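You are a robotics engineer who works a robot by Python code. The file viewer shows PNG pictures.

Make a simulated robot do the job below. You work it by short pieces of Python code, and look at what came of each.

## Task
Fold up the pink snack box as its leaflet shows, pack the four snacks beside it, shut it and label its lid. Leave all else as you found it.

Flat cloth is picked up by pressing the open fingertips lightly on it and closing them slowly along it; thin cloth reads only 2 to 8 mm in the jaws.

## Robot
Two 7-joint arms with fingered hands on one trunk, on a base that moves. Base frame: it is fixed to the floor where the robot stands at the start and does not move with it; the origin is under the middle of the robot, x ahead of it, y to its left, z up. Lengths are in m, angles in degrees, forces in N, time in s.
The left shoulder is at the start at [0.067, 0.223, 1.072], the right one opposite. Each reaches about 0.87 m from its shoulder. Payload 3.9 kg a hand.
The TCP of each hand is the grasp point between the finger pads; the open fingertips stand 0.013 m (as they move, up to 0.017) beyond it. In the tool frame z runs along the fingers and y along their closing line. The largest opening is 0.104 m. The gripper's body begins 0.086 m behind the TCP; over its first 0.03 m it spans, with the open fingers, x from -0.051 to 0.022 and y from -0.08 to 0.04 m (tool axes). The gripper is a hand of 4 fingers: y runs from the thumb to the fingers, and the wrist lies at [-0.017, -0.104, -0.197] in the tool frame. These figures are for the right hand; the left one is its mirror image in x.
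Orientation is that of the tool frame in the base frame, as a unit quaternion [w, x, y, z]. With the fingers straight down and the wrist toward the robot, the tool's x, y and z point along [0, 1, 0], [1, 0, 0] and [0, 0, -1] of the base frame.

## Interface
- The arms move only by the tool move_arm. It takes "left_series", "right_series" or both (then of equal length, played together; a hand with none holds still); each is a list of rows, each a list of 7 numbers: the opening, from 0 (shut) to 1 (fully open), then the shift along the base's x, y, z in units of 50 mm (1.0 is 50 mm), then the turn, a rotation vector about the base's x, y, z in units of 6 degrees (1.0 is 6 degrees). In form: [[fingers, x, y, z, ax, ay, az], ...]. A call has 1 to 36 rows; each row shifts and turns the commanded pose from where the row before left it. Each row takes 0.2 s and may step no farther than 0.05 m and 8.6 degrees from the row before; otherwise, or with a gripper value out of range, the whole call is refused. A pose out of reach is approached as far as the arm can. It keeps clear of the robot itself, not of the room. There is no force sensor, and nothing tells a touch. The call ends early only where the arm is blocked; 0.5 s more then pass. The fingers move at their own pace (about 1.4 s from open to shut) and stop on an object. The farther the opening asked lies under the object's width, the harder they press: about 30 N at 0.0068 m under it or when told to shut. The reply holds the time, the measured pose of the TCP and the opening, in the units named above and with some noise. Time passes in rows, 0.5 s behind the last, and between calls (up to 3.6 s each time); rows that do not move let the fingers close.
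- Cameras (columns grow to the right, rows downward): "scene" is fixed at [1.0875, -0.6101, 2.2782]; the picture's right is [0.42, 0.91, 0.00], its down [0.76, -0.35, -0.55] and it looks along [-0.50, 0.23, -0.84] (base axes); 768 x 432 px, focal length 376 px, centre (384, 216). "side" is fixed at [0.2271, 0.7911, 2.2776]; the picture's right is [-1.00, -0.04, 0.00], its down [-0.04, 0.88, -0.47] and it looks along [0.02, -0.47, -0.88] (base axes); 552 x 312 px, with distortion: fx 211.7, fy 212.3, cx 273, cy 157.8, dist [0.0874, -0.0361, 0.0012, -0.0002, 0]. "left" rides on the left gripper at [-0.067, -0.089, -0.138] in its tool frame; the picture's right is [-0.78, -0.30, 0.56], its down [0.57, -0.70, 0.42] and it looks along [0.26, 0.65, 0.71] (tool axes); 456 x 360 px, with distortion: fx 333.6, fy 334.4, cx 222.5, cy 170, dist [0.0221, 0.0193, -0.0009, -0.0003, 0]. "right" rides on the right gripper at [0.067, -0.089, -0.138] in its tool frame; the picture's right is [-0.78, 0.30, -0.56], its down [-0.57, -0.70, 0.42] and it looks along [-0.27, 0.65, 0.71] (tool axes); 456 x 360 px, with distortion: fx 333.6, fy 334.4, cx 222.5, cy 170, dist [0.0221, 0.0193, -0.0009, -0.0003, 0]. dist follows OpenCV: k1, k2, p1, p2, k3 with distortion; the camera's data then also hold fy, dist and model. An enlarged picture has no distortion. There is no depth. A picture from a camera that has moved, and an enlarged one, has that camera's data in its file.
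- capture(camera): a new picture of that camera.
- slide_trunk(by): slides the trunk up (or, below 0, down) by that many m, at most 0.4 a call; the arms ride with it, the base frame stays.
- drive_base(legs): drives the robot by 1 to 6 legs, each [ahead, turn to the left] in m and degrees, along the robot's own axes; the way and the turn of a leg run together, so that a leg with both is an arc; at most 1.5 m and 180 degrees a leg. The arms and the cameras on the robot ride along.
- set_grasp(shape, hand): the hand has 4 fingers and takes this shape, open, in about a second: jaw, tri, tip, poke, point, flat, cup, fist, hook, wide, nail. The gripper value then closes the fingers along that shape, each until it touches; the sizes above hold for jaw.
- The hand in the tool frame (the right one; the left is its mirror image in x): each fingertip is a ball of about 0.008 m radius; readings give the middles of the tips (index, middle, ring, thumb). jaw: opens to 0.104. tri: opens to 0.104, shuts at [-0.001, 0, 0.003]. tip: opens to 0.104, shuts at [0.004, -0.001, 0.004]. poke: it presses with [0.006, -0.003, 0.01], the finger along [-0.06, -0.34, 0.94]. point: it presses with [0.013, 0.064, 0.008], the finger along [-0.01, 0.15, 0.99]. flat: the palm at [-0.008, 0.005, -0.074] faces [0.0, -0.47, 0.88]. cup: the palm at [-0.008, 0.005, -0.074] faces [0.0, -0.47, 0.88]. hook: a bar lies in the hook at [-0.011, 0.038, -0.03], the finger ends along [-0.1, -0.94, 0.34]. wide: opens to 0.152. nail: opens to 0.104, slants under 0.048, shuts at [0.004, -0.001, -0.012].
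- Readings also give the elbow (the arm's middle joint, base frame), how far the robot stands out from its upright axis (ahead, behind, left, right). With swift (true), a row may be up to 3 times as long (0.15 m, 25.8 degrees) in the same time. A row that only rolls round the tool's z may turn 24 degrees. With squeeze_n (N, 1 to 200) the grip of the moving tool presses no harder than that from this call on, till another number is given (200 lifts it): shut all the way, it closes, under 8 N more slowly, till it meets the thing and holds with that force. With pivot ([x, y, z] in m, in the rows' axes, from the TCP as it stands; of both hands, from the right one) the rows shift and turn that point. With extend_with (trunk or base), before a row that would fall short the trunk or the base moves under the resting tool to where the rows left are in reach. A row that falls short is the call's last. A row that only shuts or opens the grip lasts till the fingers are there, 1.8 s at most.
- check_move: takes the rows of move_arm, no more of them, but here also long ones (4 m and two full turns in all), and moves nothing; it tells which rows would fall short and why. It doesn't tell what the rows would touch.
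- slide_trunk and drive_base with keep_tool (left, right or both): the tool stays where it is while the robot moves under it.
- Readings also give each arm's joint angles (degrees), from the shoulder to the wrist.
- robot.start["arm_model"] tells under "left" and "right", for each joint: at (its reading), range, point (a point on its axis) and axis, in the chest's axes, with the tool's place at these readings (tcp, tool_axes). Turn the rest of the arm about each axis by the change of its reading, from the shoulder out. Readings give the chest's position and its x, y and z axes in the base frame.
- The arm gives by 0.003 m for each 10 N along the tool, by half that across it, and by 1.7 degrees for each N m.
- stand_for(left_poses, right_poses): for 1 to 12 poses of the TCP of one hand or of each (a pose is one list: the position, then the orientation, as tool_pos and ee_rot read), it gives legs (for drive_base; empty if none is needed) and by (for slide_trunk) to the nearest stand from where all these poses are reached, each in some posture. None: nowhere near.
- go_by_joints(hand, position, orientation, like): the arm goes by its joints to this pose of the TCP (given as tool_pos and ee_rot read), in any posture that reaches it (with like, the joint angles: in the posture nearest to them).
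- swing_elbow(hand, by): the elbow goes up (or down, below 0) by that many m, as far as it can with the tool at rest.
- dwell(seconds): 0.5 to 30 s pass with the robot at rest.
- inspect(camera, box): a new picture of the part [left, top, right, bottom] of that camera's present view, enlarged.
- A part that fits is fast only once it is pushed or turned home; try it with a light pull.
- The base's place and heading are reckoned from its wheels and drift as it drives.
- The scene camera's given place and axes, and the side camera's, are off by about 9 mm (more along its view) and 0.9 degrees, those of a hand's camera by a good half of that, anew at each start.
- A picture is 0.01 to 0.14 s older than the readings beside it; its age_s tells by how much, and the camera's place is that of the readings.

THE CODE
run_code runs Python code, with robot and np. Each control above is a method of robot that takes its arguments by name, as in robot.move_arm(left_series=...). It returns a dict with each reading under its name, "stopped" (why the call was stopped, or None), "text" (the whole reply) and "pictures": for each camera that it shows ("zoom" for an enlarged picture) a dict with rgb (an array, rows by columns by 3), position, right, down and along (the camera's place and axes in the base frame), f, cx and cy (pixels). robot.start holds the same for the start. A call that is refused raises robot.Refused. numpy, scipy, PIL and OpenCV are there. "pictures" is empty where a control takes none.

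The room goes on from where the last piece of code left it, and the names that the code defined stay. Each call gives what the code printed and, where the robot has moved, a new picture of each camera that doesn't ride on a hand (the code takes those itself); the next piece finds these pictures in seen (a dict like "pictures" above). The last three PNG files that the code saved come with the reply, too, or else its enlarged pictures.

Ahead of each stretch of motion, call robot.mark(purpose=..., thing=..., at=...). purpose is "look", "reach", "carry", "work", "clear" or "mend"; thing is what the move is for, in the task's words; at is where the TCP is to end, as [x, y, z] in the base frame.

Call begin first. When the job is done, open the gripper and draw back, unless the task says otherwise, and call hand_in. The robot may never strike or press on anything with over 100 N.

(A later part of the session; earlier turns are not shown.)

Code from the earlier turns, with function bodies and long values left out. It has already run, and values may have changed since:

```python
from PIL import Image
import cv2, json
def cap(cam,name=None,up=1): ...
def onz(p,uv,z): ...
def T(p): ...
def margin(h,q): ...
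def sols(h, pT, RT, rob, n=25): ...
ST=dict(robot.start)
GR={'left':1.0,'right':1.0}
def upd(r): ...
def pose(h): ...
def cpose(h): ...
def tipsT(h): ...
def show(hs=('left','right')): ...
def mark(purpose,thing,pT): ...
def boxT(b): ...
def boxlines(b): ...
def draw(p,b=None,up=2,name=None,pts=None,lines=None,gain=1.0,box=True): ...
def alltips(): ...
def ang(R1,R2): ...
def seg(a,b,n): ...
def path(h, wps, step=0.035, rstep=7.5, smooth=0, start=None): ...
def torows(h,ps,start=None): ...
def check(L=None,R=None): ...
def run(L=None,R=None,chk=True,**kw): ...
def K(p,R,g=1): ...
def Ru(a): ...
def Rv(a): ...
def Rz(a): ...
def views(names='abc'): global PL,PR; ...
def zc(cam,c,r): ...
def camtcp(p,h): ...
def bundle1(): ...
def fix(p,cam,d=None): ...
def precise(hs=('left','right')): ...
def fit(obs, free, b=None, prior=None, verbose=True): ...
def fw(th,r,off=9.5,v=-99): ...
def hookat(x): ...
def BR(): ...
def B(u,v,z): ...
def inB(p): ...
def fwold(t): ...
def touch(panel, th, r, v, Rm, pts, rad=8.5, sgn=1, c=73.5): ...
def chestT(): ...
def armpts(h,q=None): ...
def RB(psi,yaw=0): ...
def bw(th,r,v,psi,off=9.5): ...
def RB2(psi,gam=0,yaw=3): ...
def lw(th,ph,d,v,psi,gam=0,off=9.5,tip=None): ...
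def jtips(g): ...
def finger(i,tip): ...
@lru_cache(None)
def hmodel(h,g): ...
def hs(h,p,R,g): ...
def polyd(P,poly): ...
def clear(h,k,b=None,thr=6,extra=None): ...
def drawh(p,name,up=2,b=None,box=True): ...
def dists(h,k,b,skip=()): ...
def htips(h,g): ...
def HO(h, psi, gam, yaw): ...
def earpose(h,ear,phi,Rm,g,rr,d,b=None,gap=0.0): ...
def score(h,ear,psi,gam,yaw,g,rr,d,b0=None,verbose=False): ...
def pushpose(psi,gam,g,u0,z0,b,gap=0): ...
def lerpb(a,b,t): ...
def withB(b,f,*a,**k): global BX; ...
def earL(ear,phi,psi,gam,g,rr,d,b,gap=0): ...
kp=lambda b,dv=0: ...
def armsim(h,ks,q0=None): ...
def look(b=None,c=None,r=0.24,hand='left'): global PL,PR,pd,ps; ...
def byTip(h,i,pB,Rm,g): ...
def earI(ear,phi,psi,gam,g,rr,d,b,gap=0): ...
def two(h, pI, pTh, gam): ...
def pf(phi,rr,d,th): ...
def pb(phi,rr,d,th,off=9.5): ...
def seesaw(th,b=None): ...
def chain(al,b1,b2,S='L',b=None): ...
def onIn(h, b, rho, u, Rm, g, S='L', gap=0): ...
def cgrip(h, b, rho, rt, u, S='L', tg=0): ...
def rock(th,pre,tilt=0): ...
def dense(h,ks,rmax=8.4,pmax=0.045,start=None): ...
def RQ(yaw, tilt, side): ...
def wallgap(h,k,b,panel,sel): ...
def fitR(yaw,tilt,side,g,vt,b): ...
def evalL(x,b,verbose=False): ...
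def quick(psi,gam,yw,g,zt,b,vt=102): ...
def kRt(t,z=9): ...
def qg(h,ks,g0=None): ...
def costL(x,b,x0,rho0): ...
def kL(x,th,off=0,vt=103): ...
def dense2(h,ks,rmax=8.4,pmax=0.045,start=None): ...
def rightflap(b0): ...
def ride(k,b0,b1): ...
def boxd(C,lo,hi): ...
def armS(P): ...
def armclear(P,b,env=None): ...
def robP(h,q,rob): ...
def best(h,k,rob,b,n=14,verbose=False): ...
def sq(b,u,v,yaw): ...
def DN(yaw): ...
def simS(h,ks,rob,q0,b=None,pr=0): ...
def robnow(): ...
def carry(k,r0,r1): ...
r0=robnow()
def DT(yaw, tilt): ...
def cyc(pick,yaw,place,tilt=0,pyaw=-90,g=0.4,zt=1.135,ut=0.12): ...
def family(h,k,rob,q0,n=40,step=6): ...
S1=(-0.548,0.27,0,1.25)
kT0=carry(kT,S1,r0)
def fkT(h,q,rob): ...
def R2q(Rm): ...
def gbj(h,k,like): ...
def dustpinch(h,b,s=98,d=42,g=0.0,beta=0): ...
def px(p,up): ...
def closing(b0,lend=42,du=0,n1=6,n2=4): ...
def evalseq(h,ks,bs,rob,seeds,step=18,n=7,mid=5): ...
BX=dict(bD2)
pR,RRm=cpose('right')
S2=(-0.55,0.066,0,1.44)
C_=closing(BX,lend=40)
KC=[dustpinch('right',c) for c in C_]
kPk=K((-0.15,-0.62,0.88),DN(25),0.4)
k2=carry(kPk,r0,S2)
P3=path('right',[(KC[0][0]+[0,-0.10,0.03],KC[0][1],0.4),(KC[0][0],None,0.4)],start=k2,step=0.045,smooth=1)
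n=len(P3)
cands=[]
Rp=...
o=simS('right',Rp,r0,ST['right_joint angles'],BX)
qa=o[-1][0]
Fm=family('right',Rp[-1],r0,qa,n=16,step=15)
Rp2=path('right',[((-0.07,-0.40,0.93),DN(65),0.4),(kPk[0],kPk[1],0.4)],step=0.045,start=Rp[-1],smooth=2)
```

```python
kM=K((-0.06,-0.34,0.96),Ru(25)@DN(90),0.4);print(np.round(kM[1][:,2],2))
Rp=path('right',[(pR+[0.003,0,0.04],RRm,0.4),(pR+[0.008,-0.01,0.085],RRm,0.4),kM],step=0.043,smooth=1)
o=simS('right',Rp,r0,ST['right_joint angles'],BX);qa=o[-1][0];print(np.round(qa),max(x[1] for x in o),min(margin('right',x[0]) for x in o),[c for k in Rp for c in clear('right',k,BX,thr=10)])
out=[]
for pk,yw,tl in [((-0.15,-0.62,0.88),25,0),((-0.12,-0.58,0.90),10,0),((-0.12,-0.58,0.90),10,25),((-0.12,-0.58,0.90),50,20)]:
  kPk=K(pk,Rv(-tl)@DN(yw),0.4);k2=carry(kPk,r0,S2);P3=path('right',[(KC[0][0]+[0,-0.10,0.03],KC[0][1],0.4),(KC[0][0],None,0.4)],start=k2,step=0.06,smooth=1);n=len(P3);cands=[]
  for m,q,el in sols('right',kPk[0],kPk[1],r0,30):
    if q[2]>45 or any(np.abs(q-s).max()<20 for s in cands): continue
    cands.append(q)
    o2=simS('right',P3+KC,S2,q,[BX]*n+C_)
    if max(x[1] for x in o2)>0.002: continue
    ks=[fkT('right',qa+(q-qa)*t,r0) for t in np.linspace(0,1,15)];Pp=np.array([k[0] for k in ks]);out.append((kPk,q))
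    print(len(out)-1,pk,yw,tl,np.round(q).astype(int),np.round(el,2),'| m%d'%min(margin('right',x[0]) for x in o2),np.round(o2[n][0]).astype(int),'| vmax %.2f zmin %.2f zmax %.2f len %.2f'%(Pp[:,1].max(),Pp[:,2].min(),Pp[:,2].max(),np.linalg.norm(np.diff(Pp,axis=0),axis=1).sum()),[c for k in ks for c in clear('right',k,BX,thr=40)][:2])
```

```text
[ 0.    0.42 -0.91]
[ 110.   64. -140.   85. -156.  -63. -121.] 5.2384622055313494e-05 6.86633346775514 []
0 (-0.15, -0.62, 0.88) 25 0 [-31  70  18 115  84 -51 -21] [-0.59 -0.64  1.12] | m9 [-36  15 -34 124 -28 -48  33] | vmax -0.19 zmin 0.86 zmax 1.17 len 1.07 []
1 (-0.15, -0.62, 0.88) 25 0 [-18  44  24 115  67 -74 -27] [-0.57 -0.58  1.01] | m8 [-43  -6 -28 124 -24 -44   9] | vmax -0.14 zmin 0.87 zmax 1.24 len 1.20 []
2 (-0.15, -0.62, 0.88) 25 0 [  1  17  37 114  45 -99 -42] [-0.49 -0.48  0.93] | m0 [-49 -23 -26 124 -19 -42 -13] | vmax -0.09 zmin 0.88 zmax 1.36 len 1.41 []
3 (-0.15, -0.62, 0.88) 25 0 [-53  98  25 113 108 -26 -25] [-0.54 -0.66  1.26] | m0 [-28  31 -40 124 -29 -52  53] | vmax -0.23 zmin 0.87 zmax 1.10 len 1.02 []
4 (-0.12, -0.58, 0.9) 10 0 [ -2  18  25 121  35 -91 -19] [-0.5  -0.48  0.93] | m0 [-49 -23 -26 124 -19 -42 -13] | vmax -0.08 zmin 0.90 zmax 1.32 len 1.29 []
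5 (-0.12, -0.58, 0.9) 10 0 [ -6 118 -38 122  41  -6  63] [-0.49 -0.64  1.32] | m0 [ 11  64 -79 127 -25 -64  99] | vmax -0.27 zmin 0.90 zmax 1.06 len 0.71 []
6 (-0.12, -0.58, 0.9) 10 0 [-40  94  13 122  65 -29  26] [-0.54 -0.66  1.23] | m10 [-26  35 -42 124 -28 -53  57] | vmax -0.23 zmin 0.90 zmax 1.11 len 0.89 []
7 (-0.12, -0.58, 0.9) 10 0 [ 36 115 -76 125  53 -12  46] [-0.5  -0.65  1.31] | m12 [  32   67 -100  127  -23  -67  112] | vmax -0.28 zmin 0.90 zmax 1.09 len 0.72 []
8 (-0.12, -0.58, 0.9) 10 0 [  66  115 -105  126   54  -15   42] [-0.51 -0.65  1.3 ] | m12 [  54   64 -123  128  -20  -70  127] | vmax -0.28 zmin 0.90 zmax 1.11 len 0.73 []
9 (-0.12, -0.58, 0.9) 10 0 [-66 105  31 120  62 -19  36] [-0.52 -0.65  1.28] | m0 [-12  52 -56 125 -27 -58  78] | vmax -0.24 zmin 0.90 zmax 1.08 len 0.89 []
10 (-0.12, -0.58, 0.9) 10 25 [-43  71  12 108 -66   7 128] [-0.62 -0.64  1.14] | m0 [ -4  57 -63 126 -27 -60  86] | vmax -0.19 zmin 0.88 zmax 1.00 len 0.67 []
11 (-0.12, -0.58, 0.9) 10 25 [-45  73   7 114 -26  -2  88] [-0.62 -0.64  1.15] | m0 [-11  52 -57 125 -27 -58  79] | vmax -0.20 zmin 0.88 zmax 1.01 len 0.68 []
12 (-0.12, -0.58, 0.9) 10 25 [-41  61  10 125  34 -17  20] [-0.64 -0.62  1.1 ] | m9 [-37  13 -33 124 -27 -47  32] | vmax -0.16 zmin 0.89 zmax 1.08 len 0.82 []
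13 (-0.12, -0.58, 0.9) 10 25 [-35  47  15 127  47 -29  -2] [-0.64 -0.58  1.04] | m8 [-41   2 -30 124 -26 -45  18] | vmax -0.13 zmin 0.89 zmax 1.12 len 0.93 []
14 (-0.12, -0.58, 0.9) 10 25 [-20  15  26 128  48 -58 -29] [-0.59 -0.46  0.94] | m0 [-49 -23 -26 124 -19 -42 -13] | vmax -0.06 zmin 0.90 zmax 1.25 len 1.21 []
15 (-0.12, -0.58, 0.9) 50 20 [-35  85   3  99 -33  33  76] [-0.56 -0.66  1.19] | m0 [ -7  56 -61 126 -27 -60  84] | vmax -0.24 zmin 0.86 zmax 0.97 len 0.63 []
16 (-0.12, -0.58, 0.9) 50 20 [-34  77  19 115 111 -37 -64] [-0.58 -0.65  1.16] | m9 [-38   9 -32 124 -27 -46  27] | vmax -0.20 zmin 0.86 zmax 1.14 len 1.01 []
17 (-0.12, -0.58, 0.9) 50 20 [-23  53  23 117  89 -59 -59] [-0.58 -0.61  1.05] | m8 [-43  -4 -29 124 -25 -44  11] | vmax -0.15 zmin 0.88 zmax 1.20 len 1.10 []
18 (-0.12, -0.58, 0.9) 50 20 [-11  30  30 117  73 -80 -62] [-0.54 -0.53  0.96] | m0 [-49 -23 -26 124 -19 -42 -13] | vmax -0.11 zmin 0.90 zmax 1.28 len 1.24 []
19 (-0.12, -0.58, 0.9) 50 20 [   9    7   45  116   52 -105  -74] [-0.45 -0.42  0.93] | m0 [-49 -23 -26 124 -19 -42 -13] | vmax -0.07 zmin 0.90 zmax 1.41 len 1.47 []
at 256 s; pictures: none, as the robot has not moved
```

```python
kPk=K((-0.14,-0.65,0.90),DN(10),0.4);qP=family('right',kPk,r0,[36,115,-76,125,53,-12,46],n=0)[0];print(np.round(qP))
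ks=[fkT('right',qa+(qP-qa)*t,r0) for t in np.linspace(0,1,15)];Pp=np.array([k[0] for k in ks]);print(np.round(Pp[::2],2).tolist(),[c for k in ks for c in clear('right',k,BX,thr=40)])
k1=carry(kPk,r0,S1);print(k1[0],clear('right',k1,BX,thr=60))
mark('clear','pink snack box',kPk[0])
if run(None,Rp):
    r=gbj('right',kPk,qP);print(r['stopped'])
show();look(BX,hand='right',c=B(0,0,60),r=0.2)
```

```text
[ 32. 118. -70. 119. 101. -11.  -1.]
[[-0.06, -0.34, 0.96], [-0.01, -0.28, 1.04], [0.07, -0.35, 1.1], [0.11, -0.49, 1.1], [0.08, -0.63, 1.03], [-0.01, -0.7, 0.95], [-0.09, -0.69, 0.9], [-0.14, -0.65, 0.9]] []
[-0.1051 -0.2312  0.9461] []
None
t 264.6 stopped None robot [0.1648, 0.0657, 22.0] chest [0.1635, 0.0663, 1.203]
left jaw p [0.0838 0.1114 1.1034] err mm [-0.3 -0.1 -0.5] rot err [ 0.1  0.1 -0. ] w 0.0946 q [92.9, 75.2, -83.6, 84.6, 121.6, -57.1, -26.4] elb [-0.31  0.29  1.3 ]
   tips [[112.6, 58.8, 1102.2], [131.0, 72.4, 1098.6], [149.5, 88.1, 1103.5], [45.2, 156.6, 1102.8]]
right jaw p [-0.1396 -0.6509  0.9   ] err mm [ 0.4 -0.9  0. ] rot err [-0.1 -0.1  0.2] w 0.0405 q [32.7, 119.1, -70.3, 119.2, 104.6, -11.1, -4.0] elb [-0.51 -0.64  1.32]
   tips [[-112.5, -636.4, 896.5], [-109.0, -656.6, 897.4], [-105.9, -677.3, 900.0], [-168.1, -656.6, 897.0]]
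at 265 s; pictures: scene, side, a.png, b.png, c.png
```

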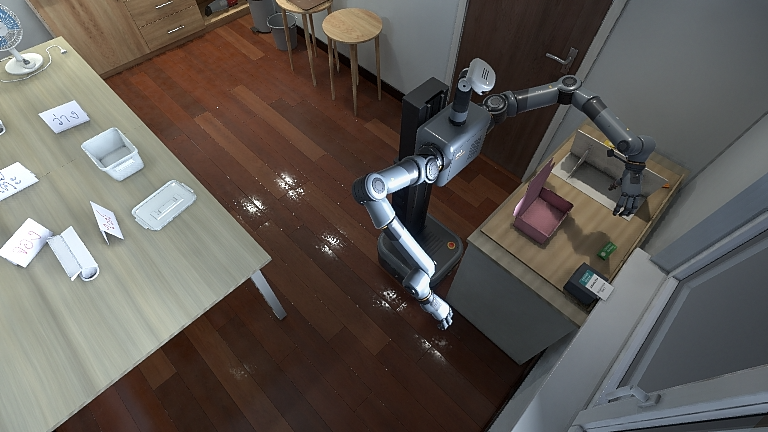

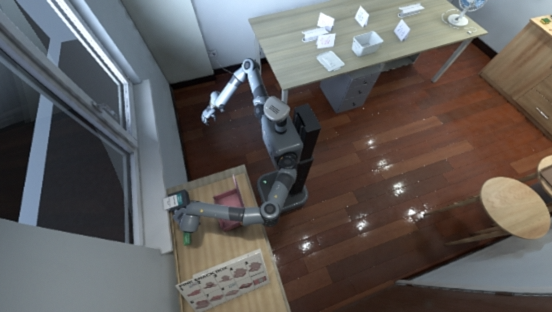

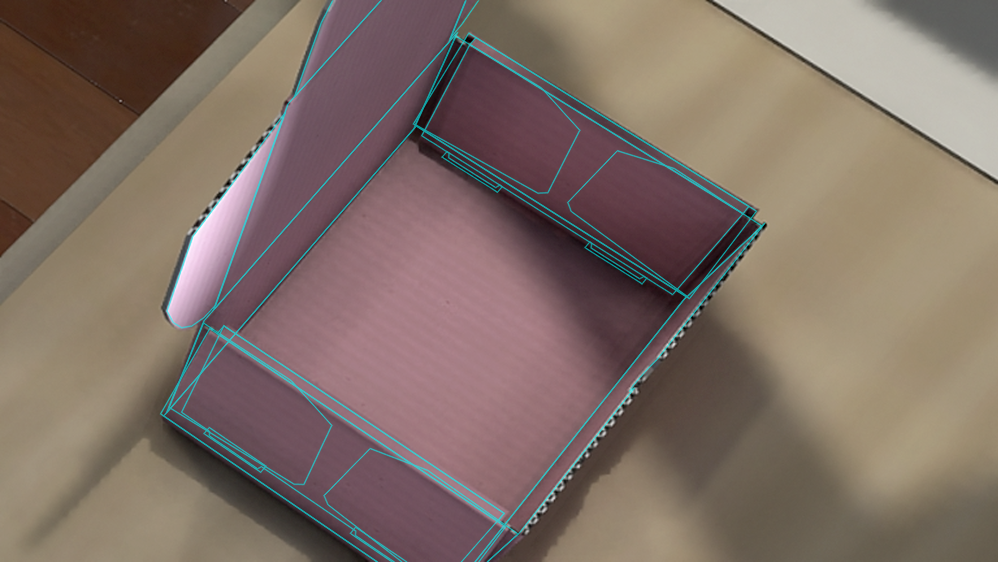

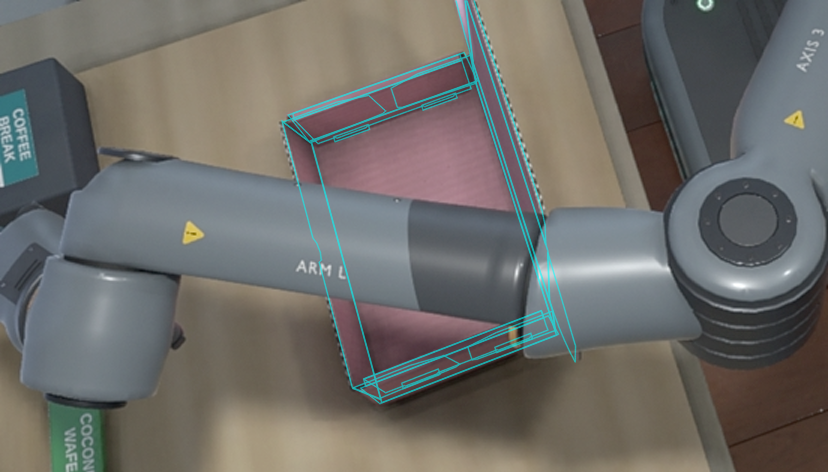

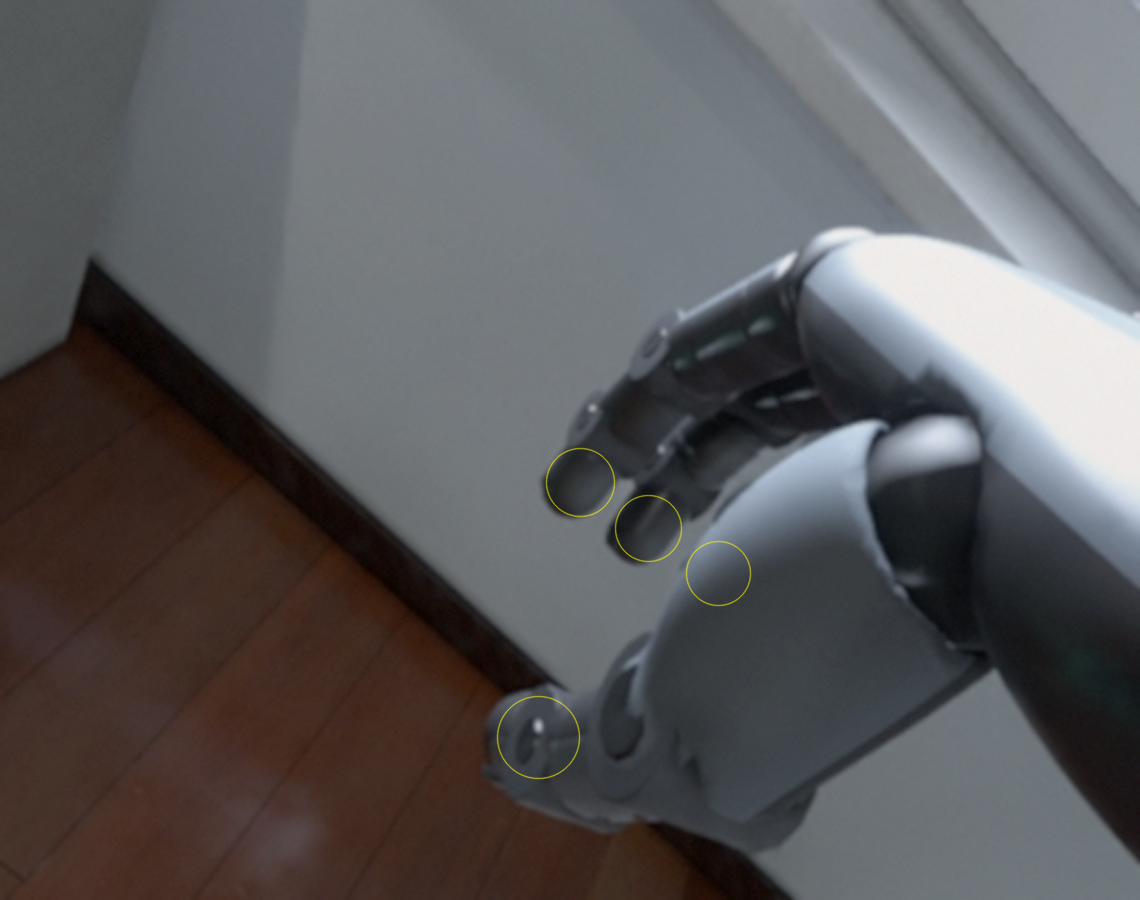

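```python
def sv(p,name,up=1.5,gain=1.6): Image.fromarray(np.clip(255*(cv2.resize(p['rgb'],None,fx=up,fy=up,interpolation=cv2.INTER_CUBIC)/255.)**(1/gain),0,255).astype(np.uint8)).save(name)
za=zc('scene',B(0,108,25),0.075);sv(za,'a.png',1.6,1.9)
zb=zc('side',B(0,-108,25),0.075);sv(zb,'b.png',2,1.7)
draw(za,BX,name='c.png',up=1.6,gain=1.9)
```

```text
at 268 s; pictures: a.png, b.png, c.png
```

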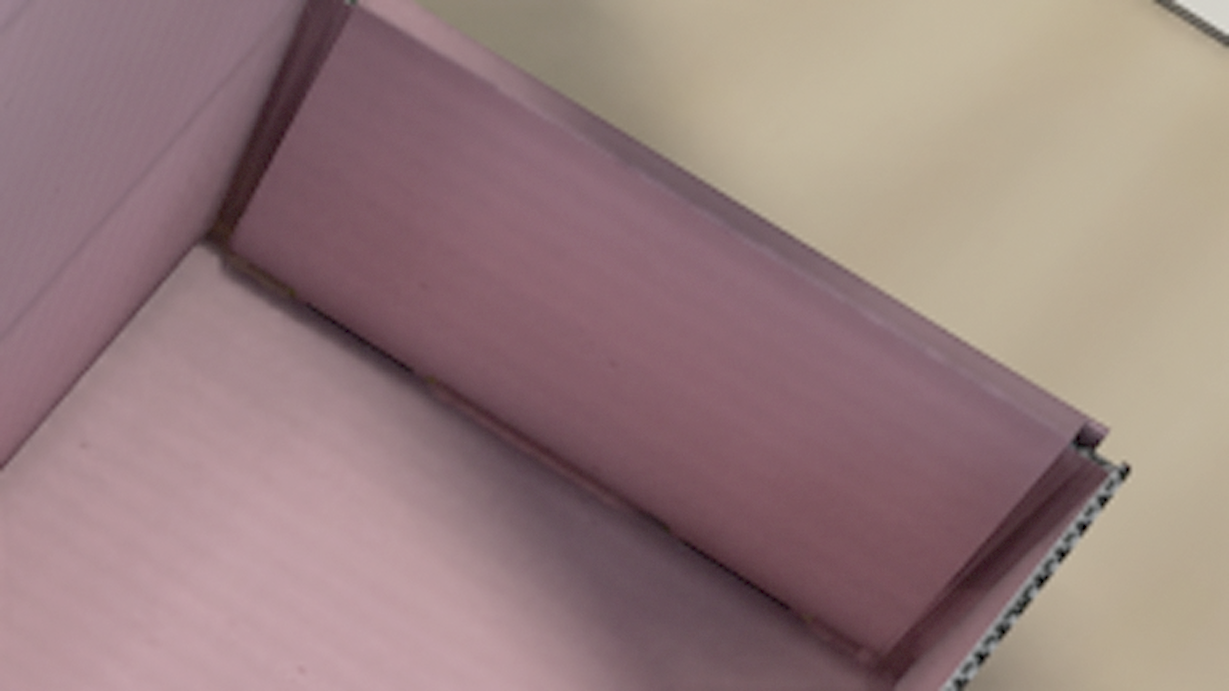

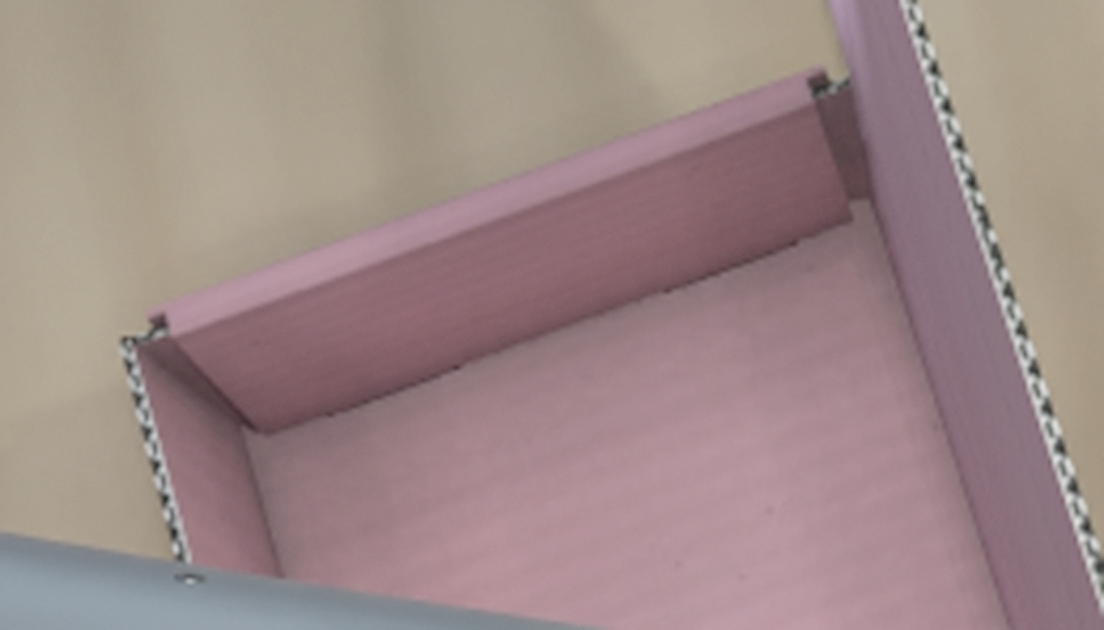

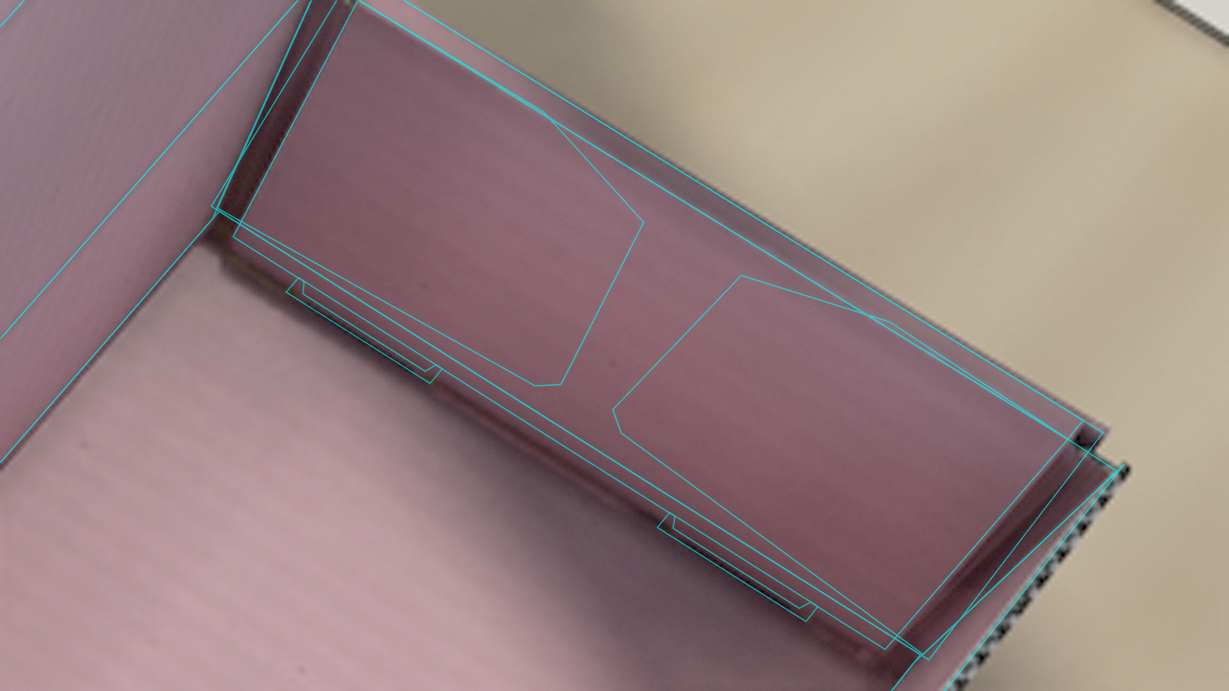

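```python
r0=robnow()
for dz in(0.047,0.08):
  r1=(r0[0],r0[1],r0[2],r0[3]+dz);k0=carry(K(*cpose('left'),GR['left']),r0,r1)
  kW=K((0.2015,0.1284,0.8258),DN(-6.7),0.55)
  Lw=path('left',[((0.175,0.125,0.94),DN(-10),0.55),(kW[0]+[0,0,0.035],kW[1],0.55),(kW[0],None,0.55,0.018)],step=0.04,smooth=1,start=k0)
  o=simS('left',Lw,r1,ST['left_joint angles'],BX);print(dz,np.round(o[-1][0]),o[-1][1:],)
  kP=K(B(14,-38,14.6),HO('left',0,90,0),0.3)
  Lw2=path('left',[(kW[0]+[-0.01,0,0.05],kW[1],0.3),((0.07,0.08,0.95),DN(-50),0.3),(kP[0]+[0.02,0.005,0.105],DN(-85),0.3),(kP[0]+[0,0,0.04],kP[1],0.3),(kP[0],None,0.3,0.02)],start=kW,step=0.04,smooth=2)
  o=simS('left',Lw2,r1,o[-1][0],BX);print(np.round(o[-1][0]),o[-1][1:])
for i,k in enumerate(Lw2):
    c=clear('left',K(k[0],k[1],0.5),BX,thr=10)
    if c: print(i,c)
```

```text
0.047 [ 66.  24. -82.  21.  94. -29.   2.] (np.float64(0.0004683014061285998), (np.float64(0.0002205610352420534), 'tuck/fore'))
[ 60.  68. -85. 102. 116. -38. -64.] (np.float64(5.198576135000198e-06), (np.float64(0.01656040395047484), 'tuck/fore'))
0.08 [ 62.  26. -85.  27.  90. -25.   9.] (np.float64(0.025931350405756656), (np.float64(0.00673614942913623), 'tuck/fore'))
[ 52.  64. -80.  98. 111. -39. -65.] (np.float64(5.881592715121315e-06), (np.float64(0.014569713914293507), 'tuck/fore'))
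0 ['WAFER/midtip 8']
15 ['topR/mid1 10', 'inR/mid1 9']
16 ['base/midtip 1', 'inR/mid1 9', 'BOARD/midtip 3']
at 268 s; pictures: none, as the robot has not moved
```

```python
k0=K(*cpose('left'),GR['left'])
Lw=path('left',[((0.175,0.125,0.94),DN(-10),0.55),(kW[0]+[0,0,0.035],kW[1],0.55),(kW[0],None,0.55,0.018)],step=0.04,smooth=1,start=k0)
Lw3=path('left',[(kP[0]+[0,0,0.05],kP[1],0.5),(kP[0]+[0.03,0.01,0.13],DN(-84),0.7),(k0[0],k0[1],0.8)],start=kP,step=0.04,smooth=2)
for q in family('left',k0,r0,ST['left_joint angles'],n=4,step=14):
    if q[2]>-80: continue
    o=simS('left',Lw+Lw2+Lw3,r0,q,BX);n=len(Lw)
    print(np.round(q).astype(int),np.round(robP('left',q,r0)[3],3),'e%.4f m%d'%(max(x[1] for x in o),min(margin('left',x[0]) for x in o)),'pick %d'%(o[n-1][2][0]*1000),np.round(o[n-1][0]).astype(int),'place %d'%(o[n+len(Lw2)-1][2][0]*1000),np.round(o[-1][0]).astype(int))
```

```text
[ 119   69 -121   80  148  -48  -40] [-0.311  0.244  1.373] e0.0001 m1 pick 36 [  85   29 -134   38  144  -19    3] place 23 [ 113   72 -112   82  139  -50  -35]
[ 113   72 -112   82  140  -50  -36] [-0.313  0.257  1.357] e0.0002 m6 pick 35 [  84   32 -128   42  131  -19   10] place 21 [ 106   74 -102   83  133  -52  -32]
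[ 107   74 -103   83  133  -52  -32] [-0.313  0.268  1.339] e0.0002 m12 pick 30 [  82   35 -121   44  117  -20   17] place 19 [101  75 -95  84 128 -54 -29]
[100  75 -94  84 127 -54 -29] [-0.313  0.277  1.322] e0.0002 m23 pick 23 [  79   37 -113   46  105  -22   21] place 17 [ 97  75 -89  84 125 -55 -28]
[ 93  75 -84  85 122 -57 -26] [-0.313  0.284  1.303] e0.0002 m32 pick 15 [  75   39 -103   46   94  -25   23] place 15 [ 92  75 -83  85 121 -57 -26]
at 268 s; pictures: none, as the robot has not moved
```

```python
mark('reach','coconut wafer snack',kW[0])
r=upd(robot.swing_elbow(hand='left',by=0.038));print(r['stopped'],ST['left_joint angles'])
o=simS('left',Lw,robnow(),ST['left_joint angles'],BX);print(o[-1][1:])
run(Lw);show(['left'])
def rect(c,yaw,L,Wd,z):
    R_=Rz(yaw);return np.array([np.r_[c[:2],z]+R_@[a*L/2,b*Wd/2,0] for a,b in((1,1),(1,-1),(-1,-1),(-1,1))])
PL=fix(cap('left'),'left');draw(PL,BX,name='c.png',up=2.2,gain=1.4,pts=tipsT('left'),lines=[rect(kW[0],83.3,0.099,0.038,0.824)])
ps=zc('scene',(0.03,0.12,0.95),0.25);sv(ps,'a.png',1.3,1.3)
```

```text
None [105.1, 74.1, -100.5, 83.2, 131.6, -52.7, -31.2]
(np.float64(7.389584042378942e-05), (np.float64(0.029659076696658723), 'tuck/fore'))
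t 272.1 stopped None robot [0.1648, 0.0657, 22.0] chest [0.1638, 0.0668, 1.1999]
left jaw p [0.2005 0.1286 0.8264] err mm [-1.   0.2  0.6] rot err [-0.1 -0.1  0. ] w 0.0555 q [81.2, 36.8, -117.7, 46.6, 109.7, -20.1, 20.9] elb [-0.22  0.16  1.19]
   tips [[235.0, 114.0, 822.5], [237.9, 136.0, 822.1], [241.2, 157.0, 827.0], [163.7, 132.7, 823.5]]
at 272 s; pictures: scene, side, c.png, a.png
```

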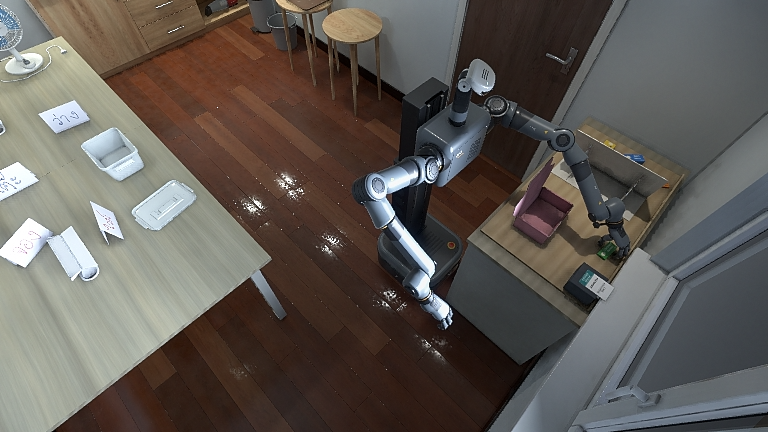

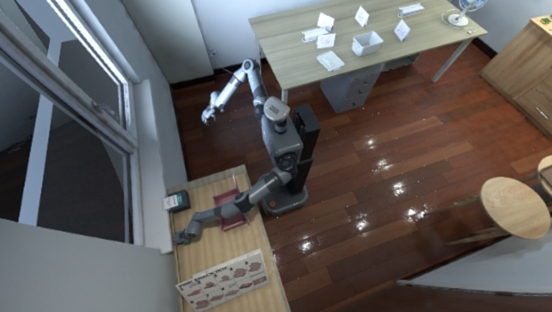

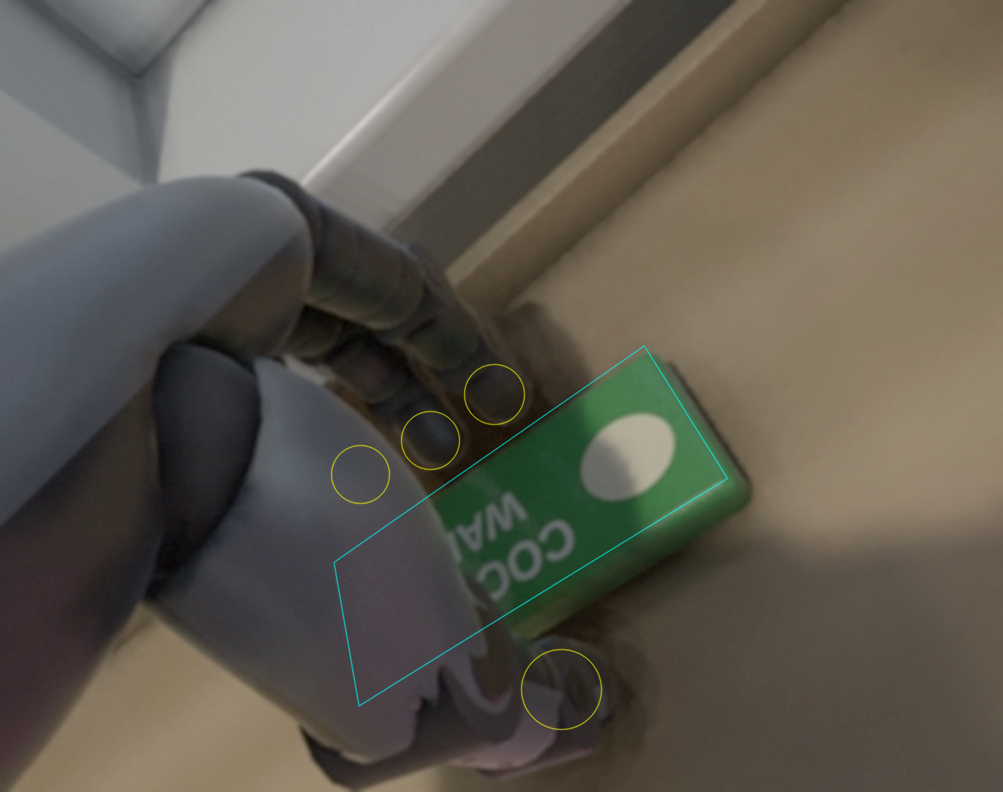

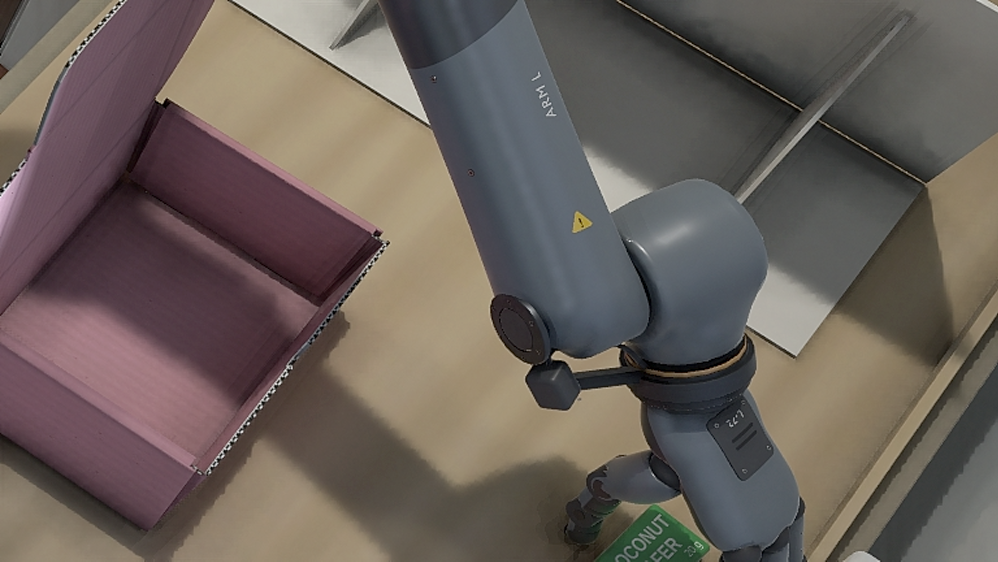

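```python
kg=K(kW[0]+[0,0,-0.001],kW[1],0.55)
mark('carry','coconut wafer snack',kP[0])
run([kg,K(kg[0],kg[1],0)],squeeze_n=10);show(['left'])
kP=K(B(17,-38,14.0),HO('left',0,90,0),0)
Lw2=path('left',[(kW[0]+[-0.003,0,0.02],kW[1],0,0.02),(kW[0]+[-0.012,0,0.055],kW[1],0),((0.08,0.08,0.95),DN(-50),0),(kP[0]+[0.02,0.005,0.105],DN(-85),0),(kP[0]+[0,0,0.04],kP[1],0),(kP[0],None,0,0.02)],step=0.04,smooth=2)
run(Lw2[:3]);show(['left'])
PL=fix(cap('left'),'left');draw(PL,BX,name='c.png',up=2.2,gain=1.4,pts=tipsT('left'),lines=[rect(pose('left')[0],83.3,0.099,0.038,pose('left')[0][2]-0.001)])
```

```text
t 273.8 stopped None robot [0.1648, 0.0657, 22.0] chest [0.1638, 0.0669, 1.1999]
left jaw p [0.202  0.1282 0.8264] err mm [ 0.5 -0.2  1.6] rot err [-0.1  0.1  0. ] w 0.035 q [80.9, 36.6, -117.2, 46.0, 109.8, -20.4, 20.5] elb [-0.21  0.15  1.18]
   tips [[224.9, 116.0, 822.1], [227.4, 135.9, 822.5], [228.3, 156.9, 826.9], [174.9, 131.6, 823.4]]
t 275.4 stopped None robot [0.1648, 0.0657, 22.0] chest [0.1639, 0.0667, 1.2024]
left jaw p [0.1854 0.125  0.8744] err mm [-0.2 -0.4  0.9] rot err [-0.1 -0.1  0. ] w 0.035 q [92.1, 44.1, -127.8, 63.5, 102.9, -16.5, 35.5] elb [-0.22  0.18  1.25]
   tips [[208.3, 112.8, 870.1], [210.8, 132.7, 870.6], [211.6, 153.7, 875.0], [156.9, 127.4, 871.6]]
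at 275 s; pictures: scene, side, c.png
```

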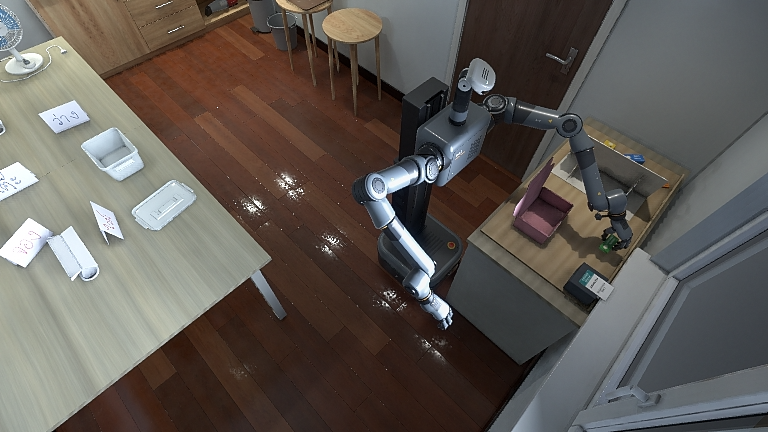

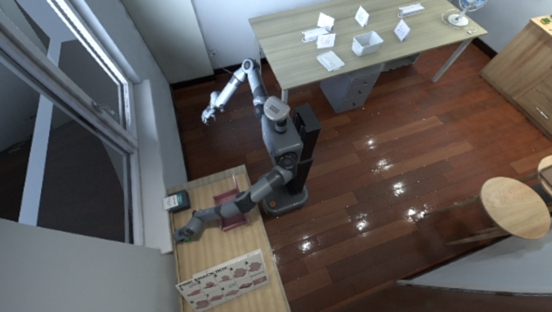

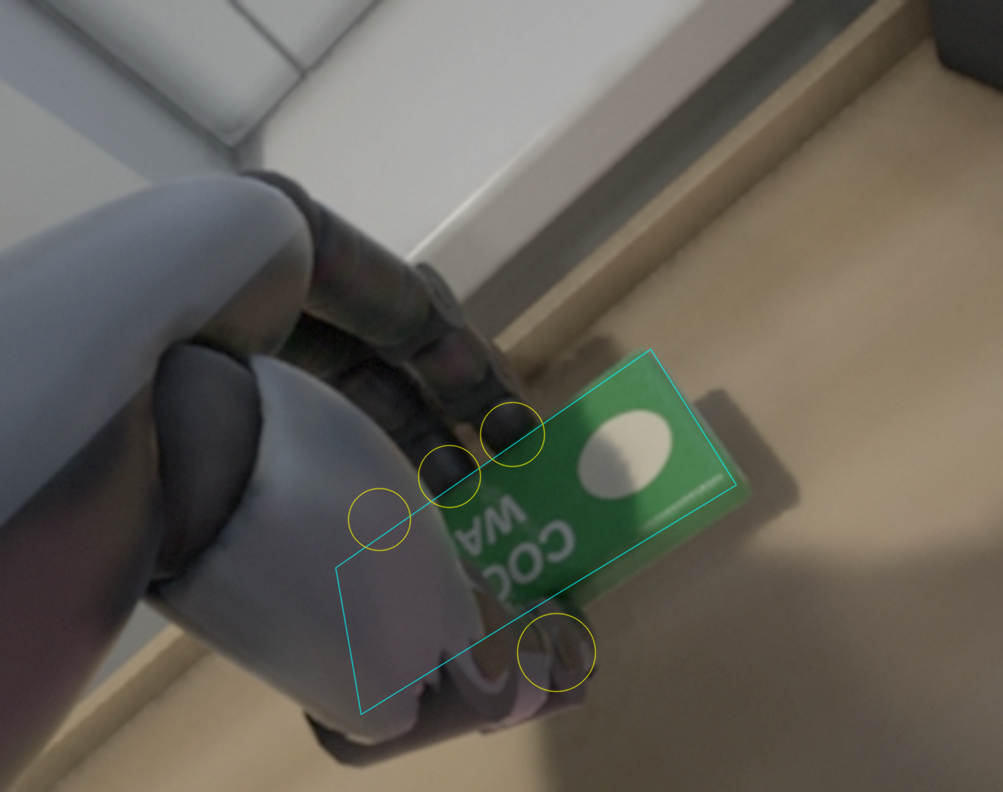

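```python
kP=K(B(11,-38,14.2),HO('left',0,90,0),0)
Lw2=path('left',[((0.08,0.08,0.95),DN(-50),0),(kP[0]+[0.02,0.005,0.105],DN(-85),0),(kP[0]+[0,0,0.04],kP[1],0),(kP[0],None,0,0.02)],step=0.04,smooth=2)
o=simS('left',Lw2,robnow(),ST['left_joint angles'],BX);print(min(x[2] for x in o),[ (i,clear('left',K(k[0],k[1],0.5),BX,thr=8)) for i,k in enumerate(Lw2)][-5:])
print([np.round(inB(k[0])).tolist() for k in Lw2])
mark('carry','coconut wafer snack',kP[0])
run(Lw2);show(['left']);look(BX,hand='left',c=B(0,0,60),r=0.2)
```

```text
(np.float64(0.016693197120897167), 'tuck/fore') [(10, []), (11, []), (12, []), (13, []), (14, ['base/midtip 1', 'lid/cam 7', 'BOARD/midtip 3'])]
[[271.0, 45.0, 73.0], [253.0, 38.0, 86.0], [235.0, 31.0, 98.0], [217.0, 24.0, 111.0], [199.0, 16.0, 123.0], [177.0, 9.0, 130.0], [151.0, 1.0, 132.0], [121.0, -8.0, 130.0], [91.0, -16.0, 126.0], [62.0, -25.0, 121.0], [39.0, -31.0, 108.0], [23.0, -35.0, 86.0], [15.0, -37.0, 59.0], [12.0, -38.0, 35.0], [11.0, -38.0, 14.0]]
t 278.8 stopped None robot [0.1648, 0.0657, 22.0] chest [0.1639, 0.0665, 1.1994]
left jaw p [-0.0892  0.0279  0.8284] err mm [ 0.1 -0.3  0.7] rot err [ 0.   0.1 -0. ] w 0.0339 q [74.3, 72.7, -96.7, 108.1, 124.8, -36.3, -64.5] elb [-0.31  0.3   1.23]
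   tips [[-98.0, 3.6, 824.1], [-78.0, 3.9, 824.6], [-57.1, 6.0, 828.9], [-89.7, 54.8, 825.1]]
at 279 s; pictures: scene, side, a.png, b.png, c.png
```

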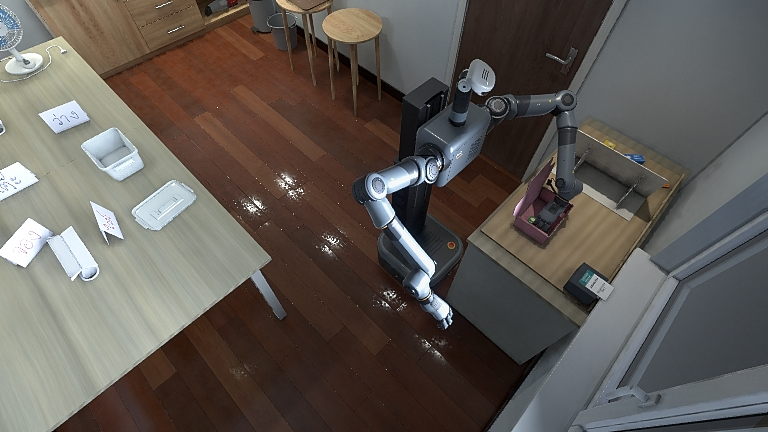

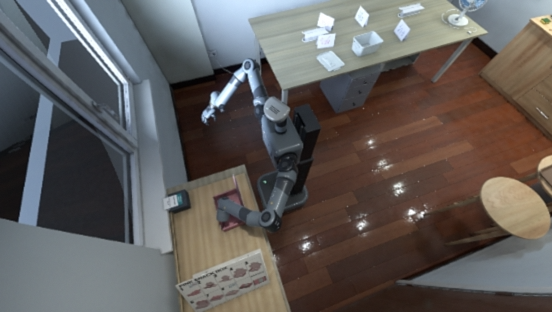

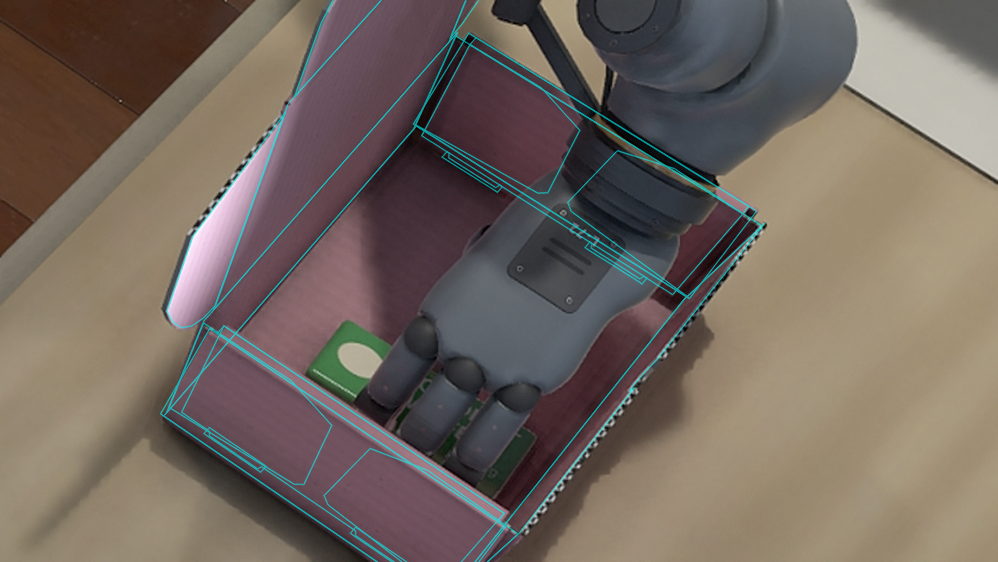

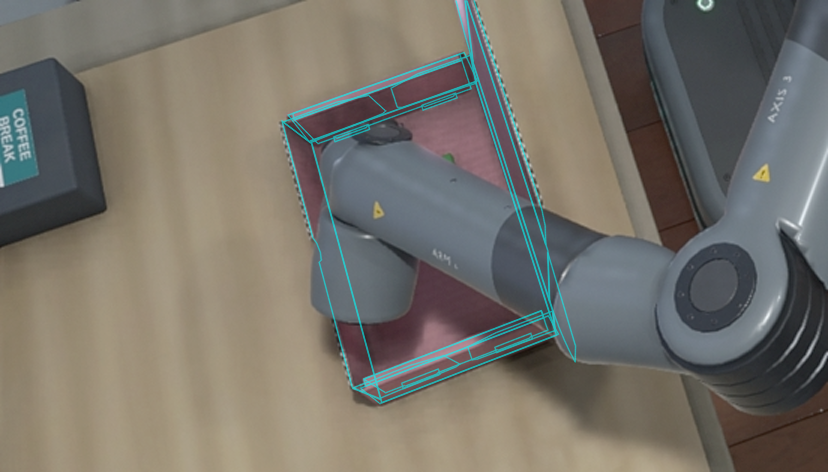

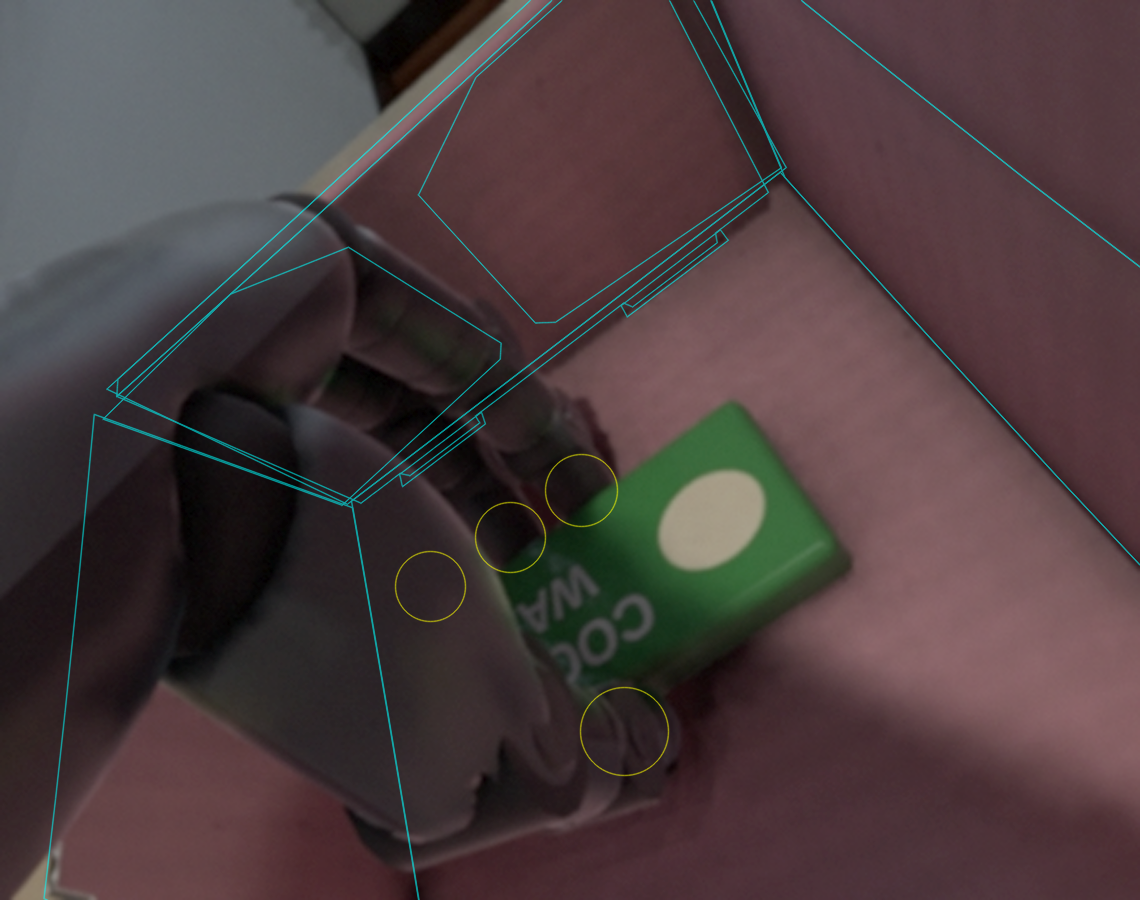

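```python
kO=K(kP[0],kP[1],0.5)
Lw3=path('left',[(kP[0]+[0.002,0.003,0.05],kP[1],0.5),(kP[0]+[0.03,0.01,0.13],DN(-84),0.5),(kT0[0],kT0[1],0.65)],start=kO,step=0.042,smooth=2)
mark('clear','coconut wafer snack',kT0[0])
run([kO]+qg('left',Lw3,0.5));show(['left'])
sc=fix(cap('scene'),'scene');sd=fix(cap('side'),'side')
print('table corner',np.round(T(onz(sc,np.array([[271,260.],[102,77]]),0.74)),2).tolist(),'stool',np.round(T(onz(sc,np.array([[378,35.]]),0.65)),2).tolist(),'door',np.round(T(onz(sc,np.array([[450,110.],[520,180]]),0.0)),2).tolist())
ps=zc('scene',B(0,0,60),0.2);draw(ps,BX,name='a.png',up=1.3,gain=1.3)
```

```text
t 283.3 stopped None robot [0.1648, 0.0657, 22.0] chest [0.1645, 0.0656, 1.2025]
left jaw p [0.0839 0.1123 1.1024] err mm [-0.1  0.8 -1.5] rot err [-0.1 -0.1 -0. ] w 0.0681 q [97.5, 75.4, -90.2, 84.6, 125.1, -54.9, -28.2] elb [-0.31  0.28  1.32]
   tips [[101.6, 74.0, 1099.0], [119.4, 87.9, 1098.5], [136.1, 101.6, 1102.1], [56.7, 144.6, 1099.4]]
table corner [[-0.86, -0.93, 0.74], [-2.66, -0.91, 0.74]] stool [[-1.87, 0.77, 0.65]] door [[-1.36, 1.16, 0.0], [-0.47, 0.93, 0.0]]
at 283 s; pictures: scene, side, a.png
```

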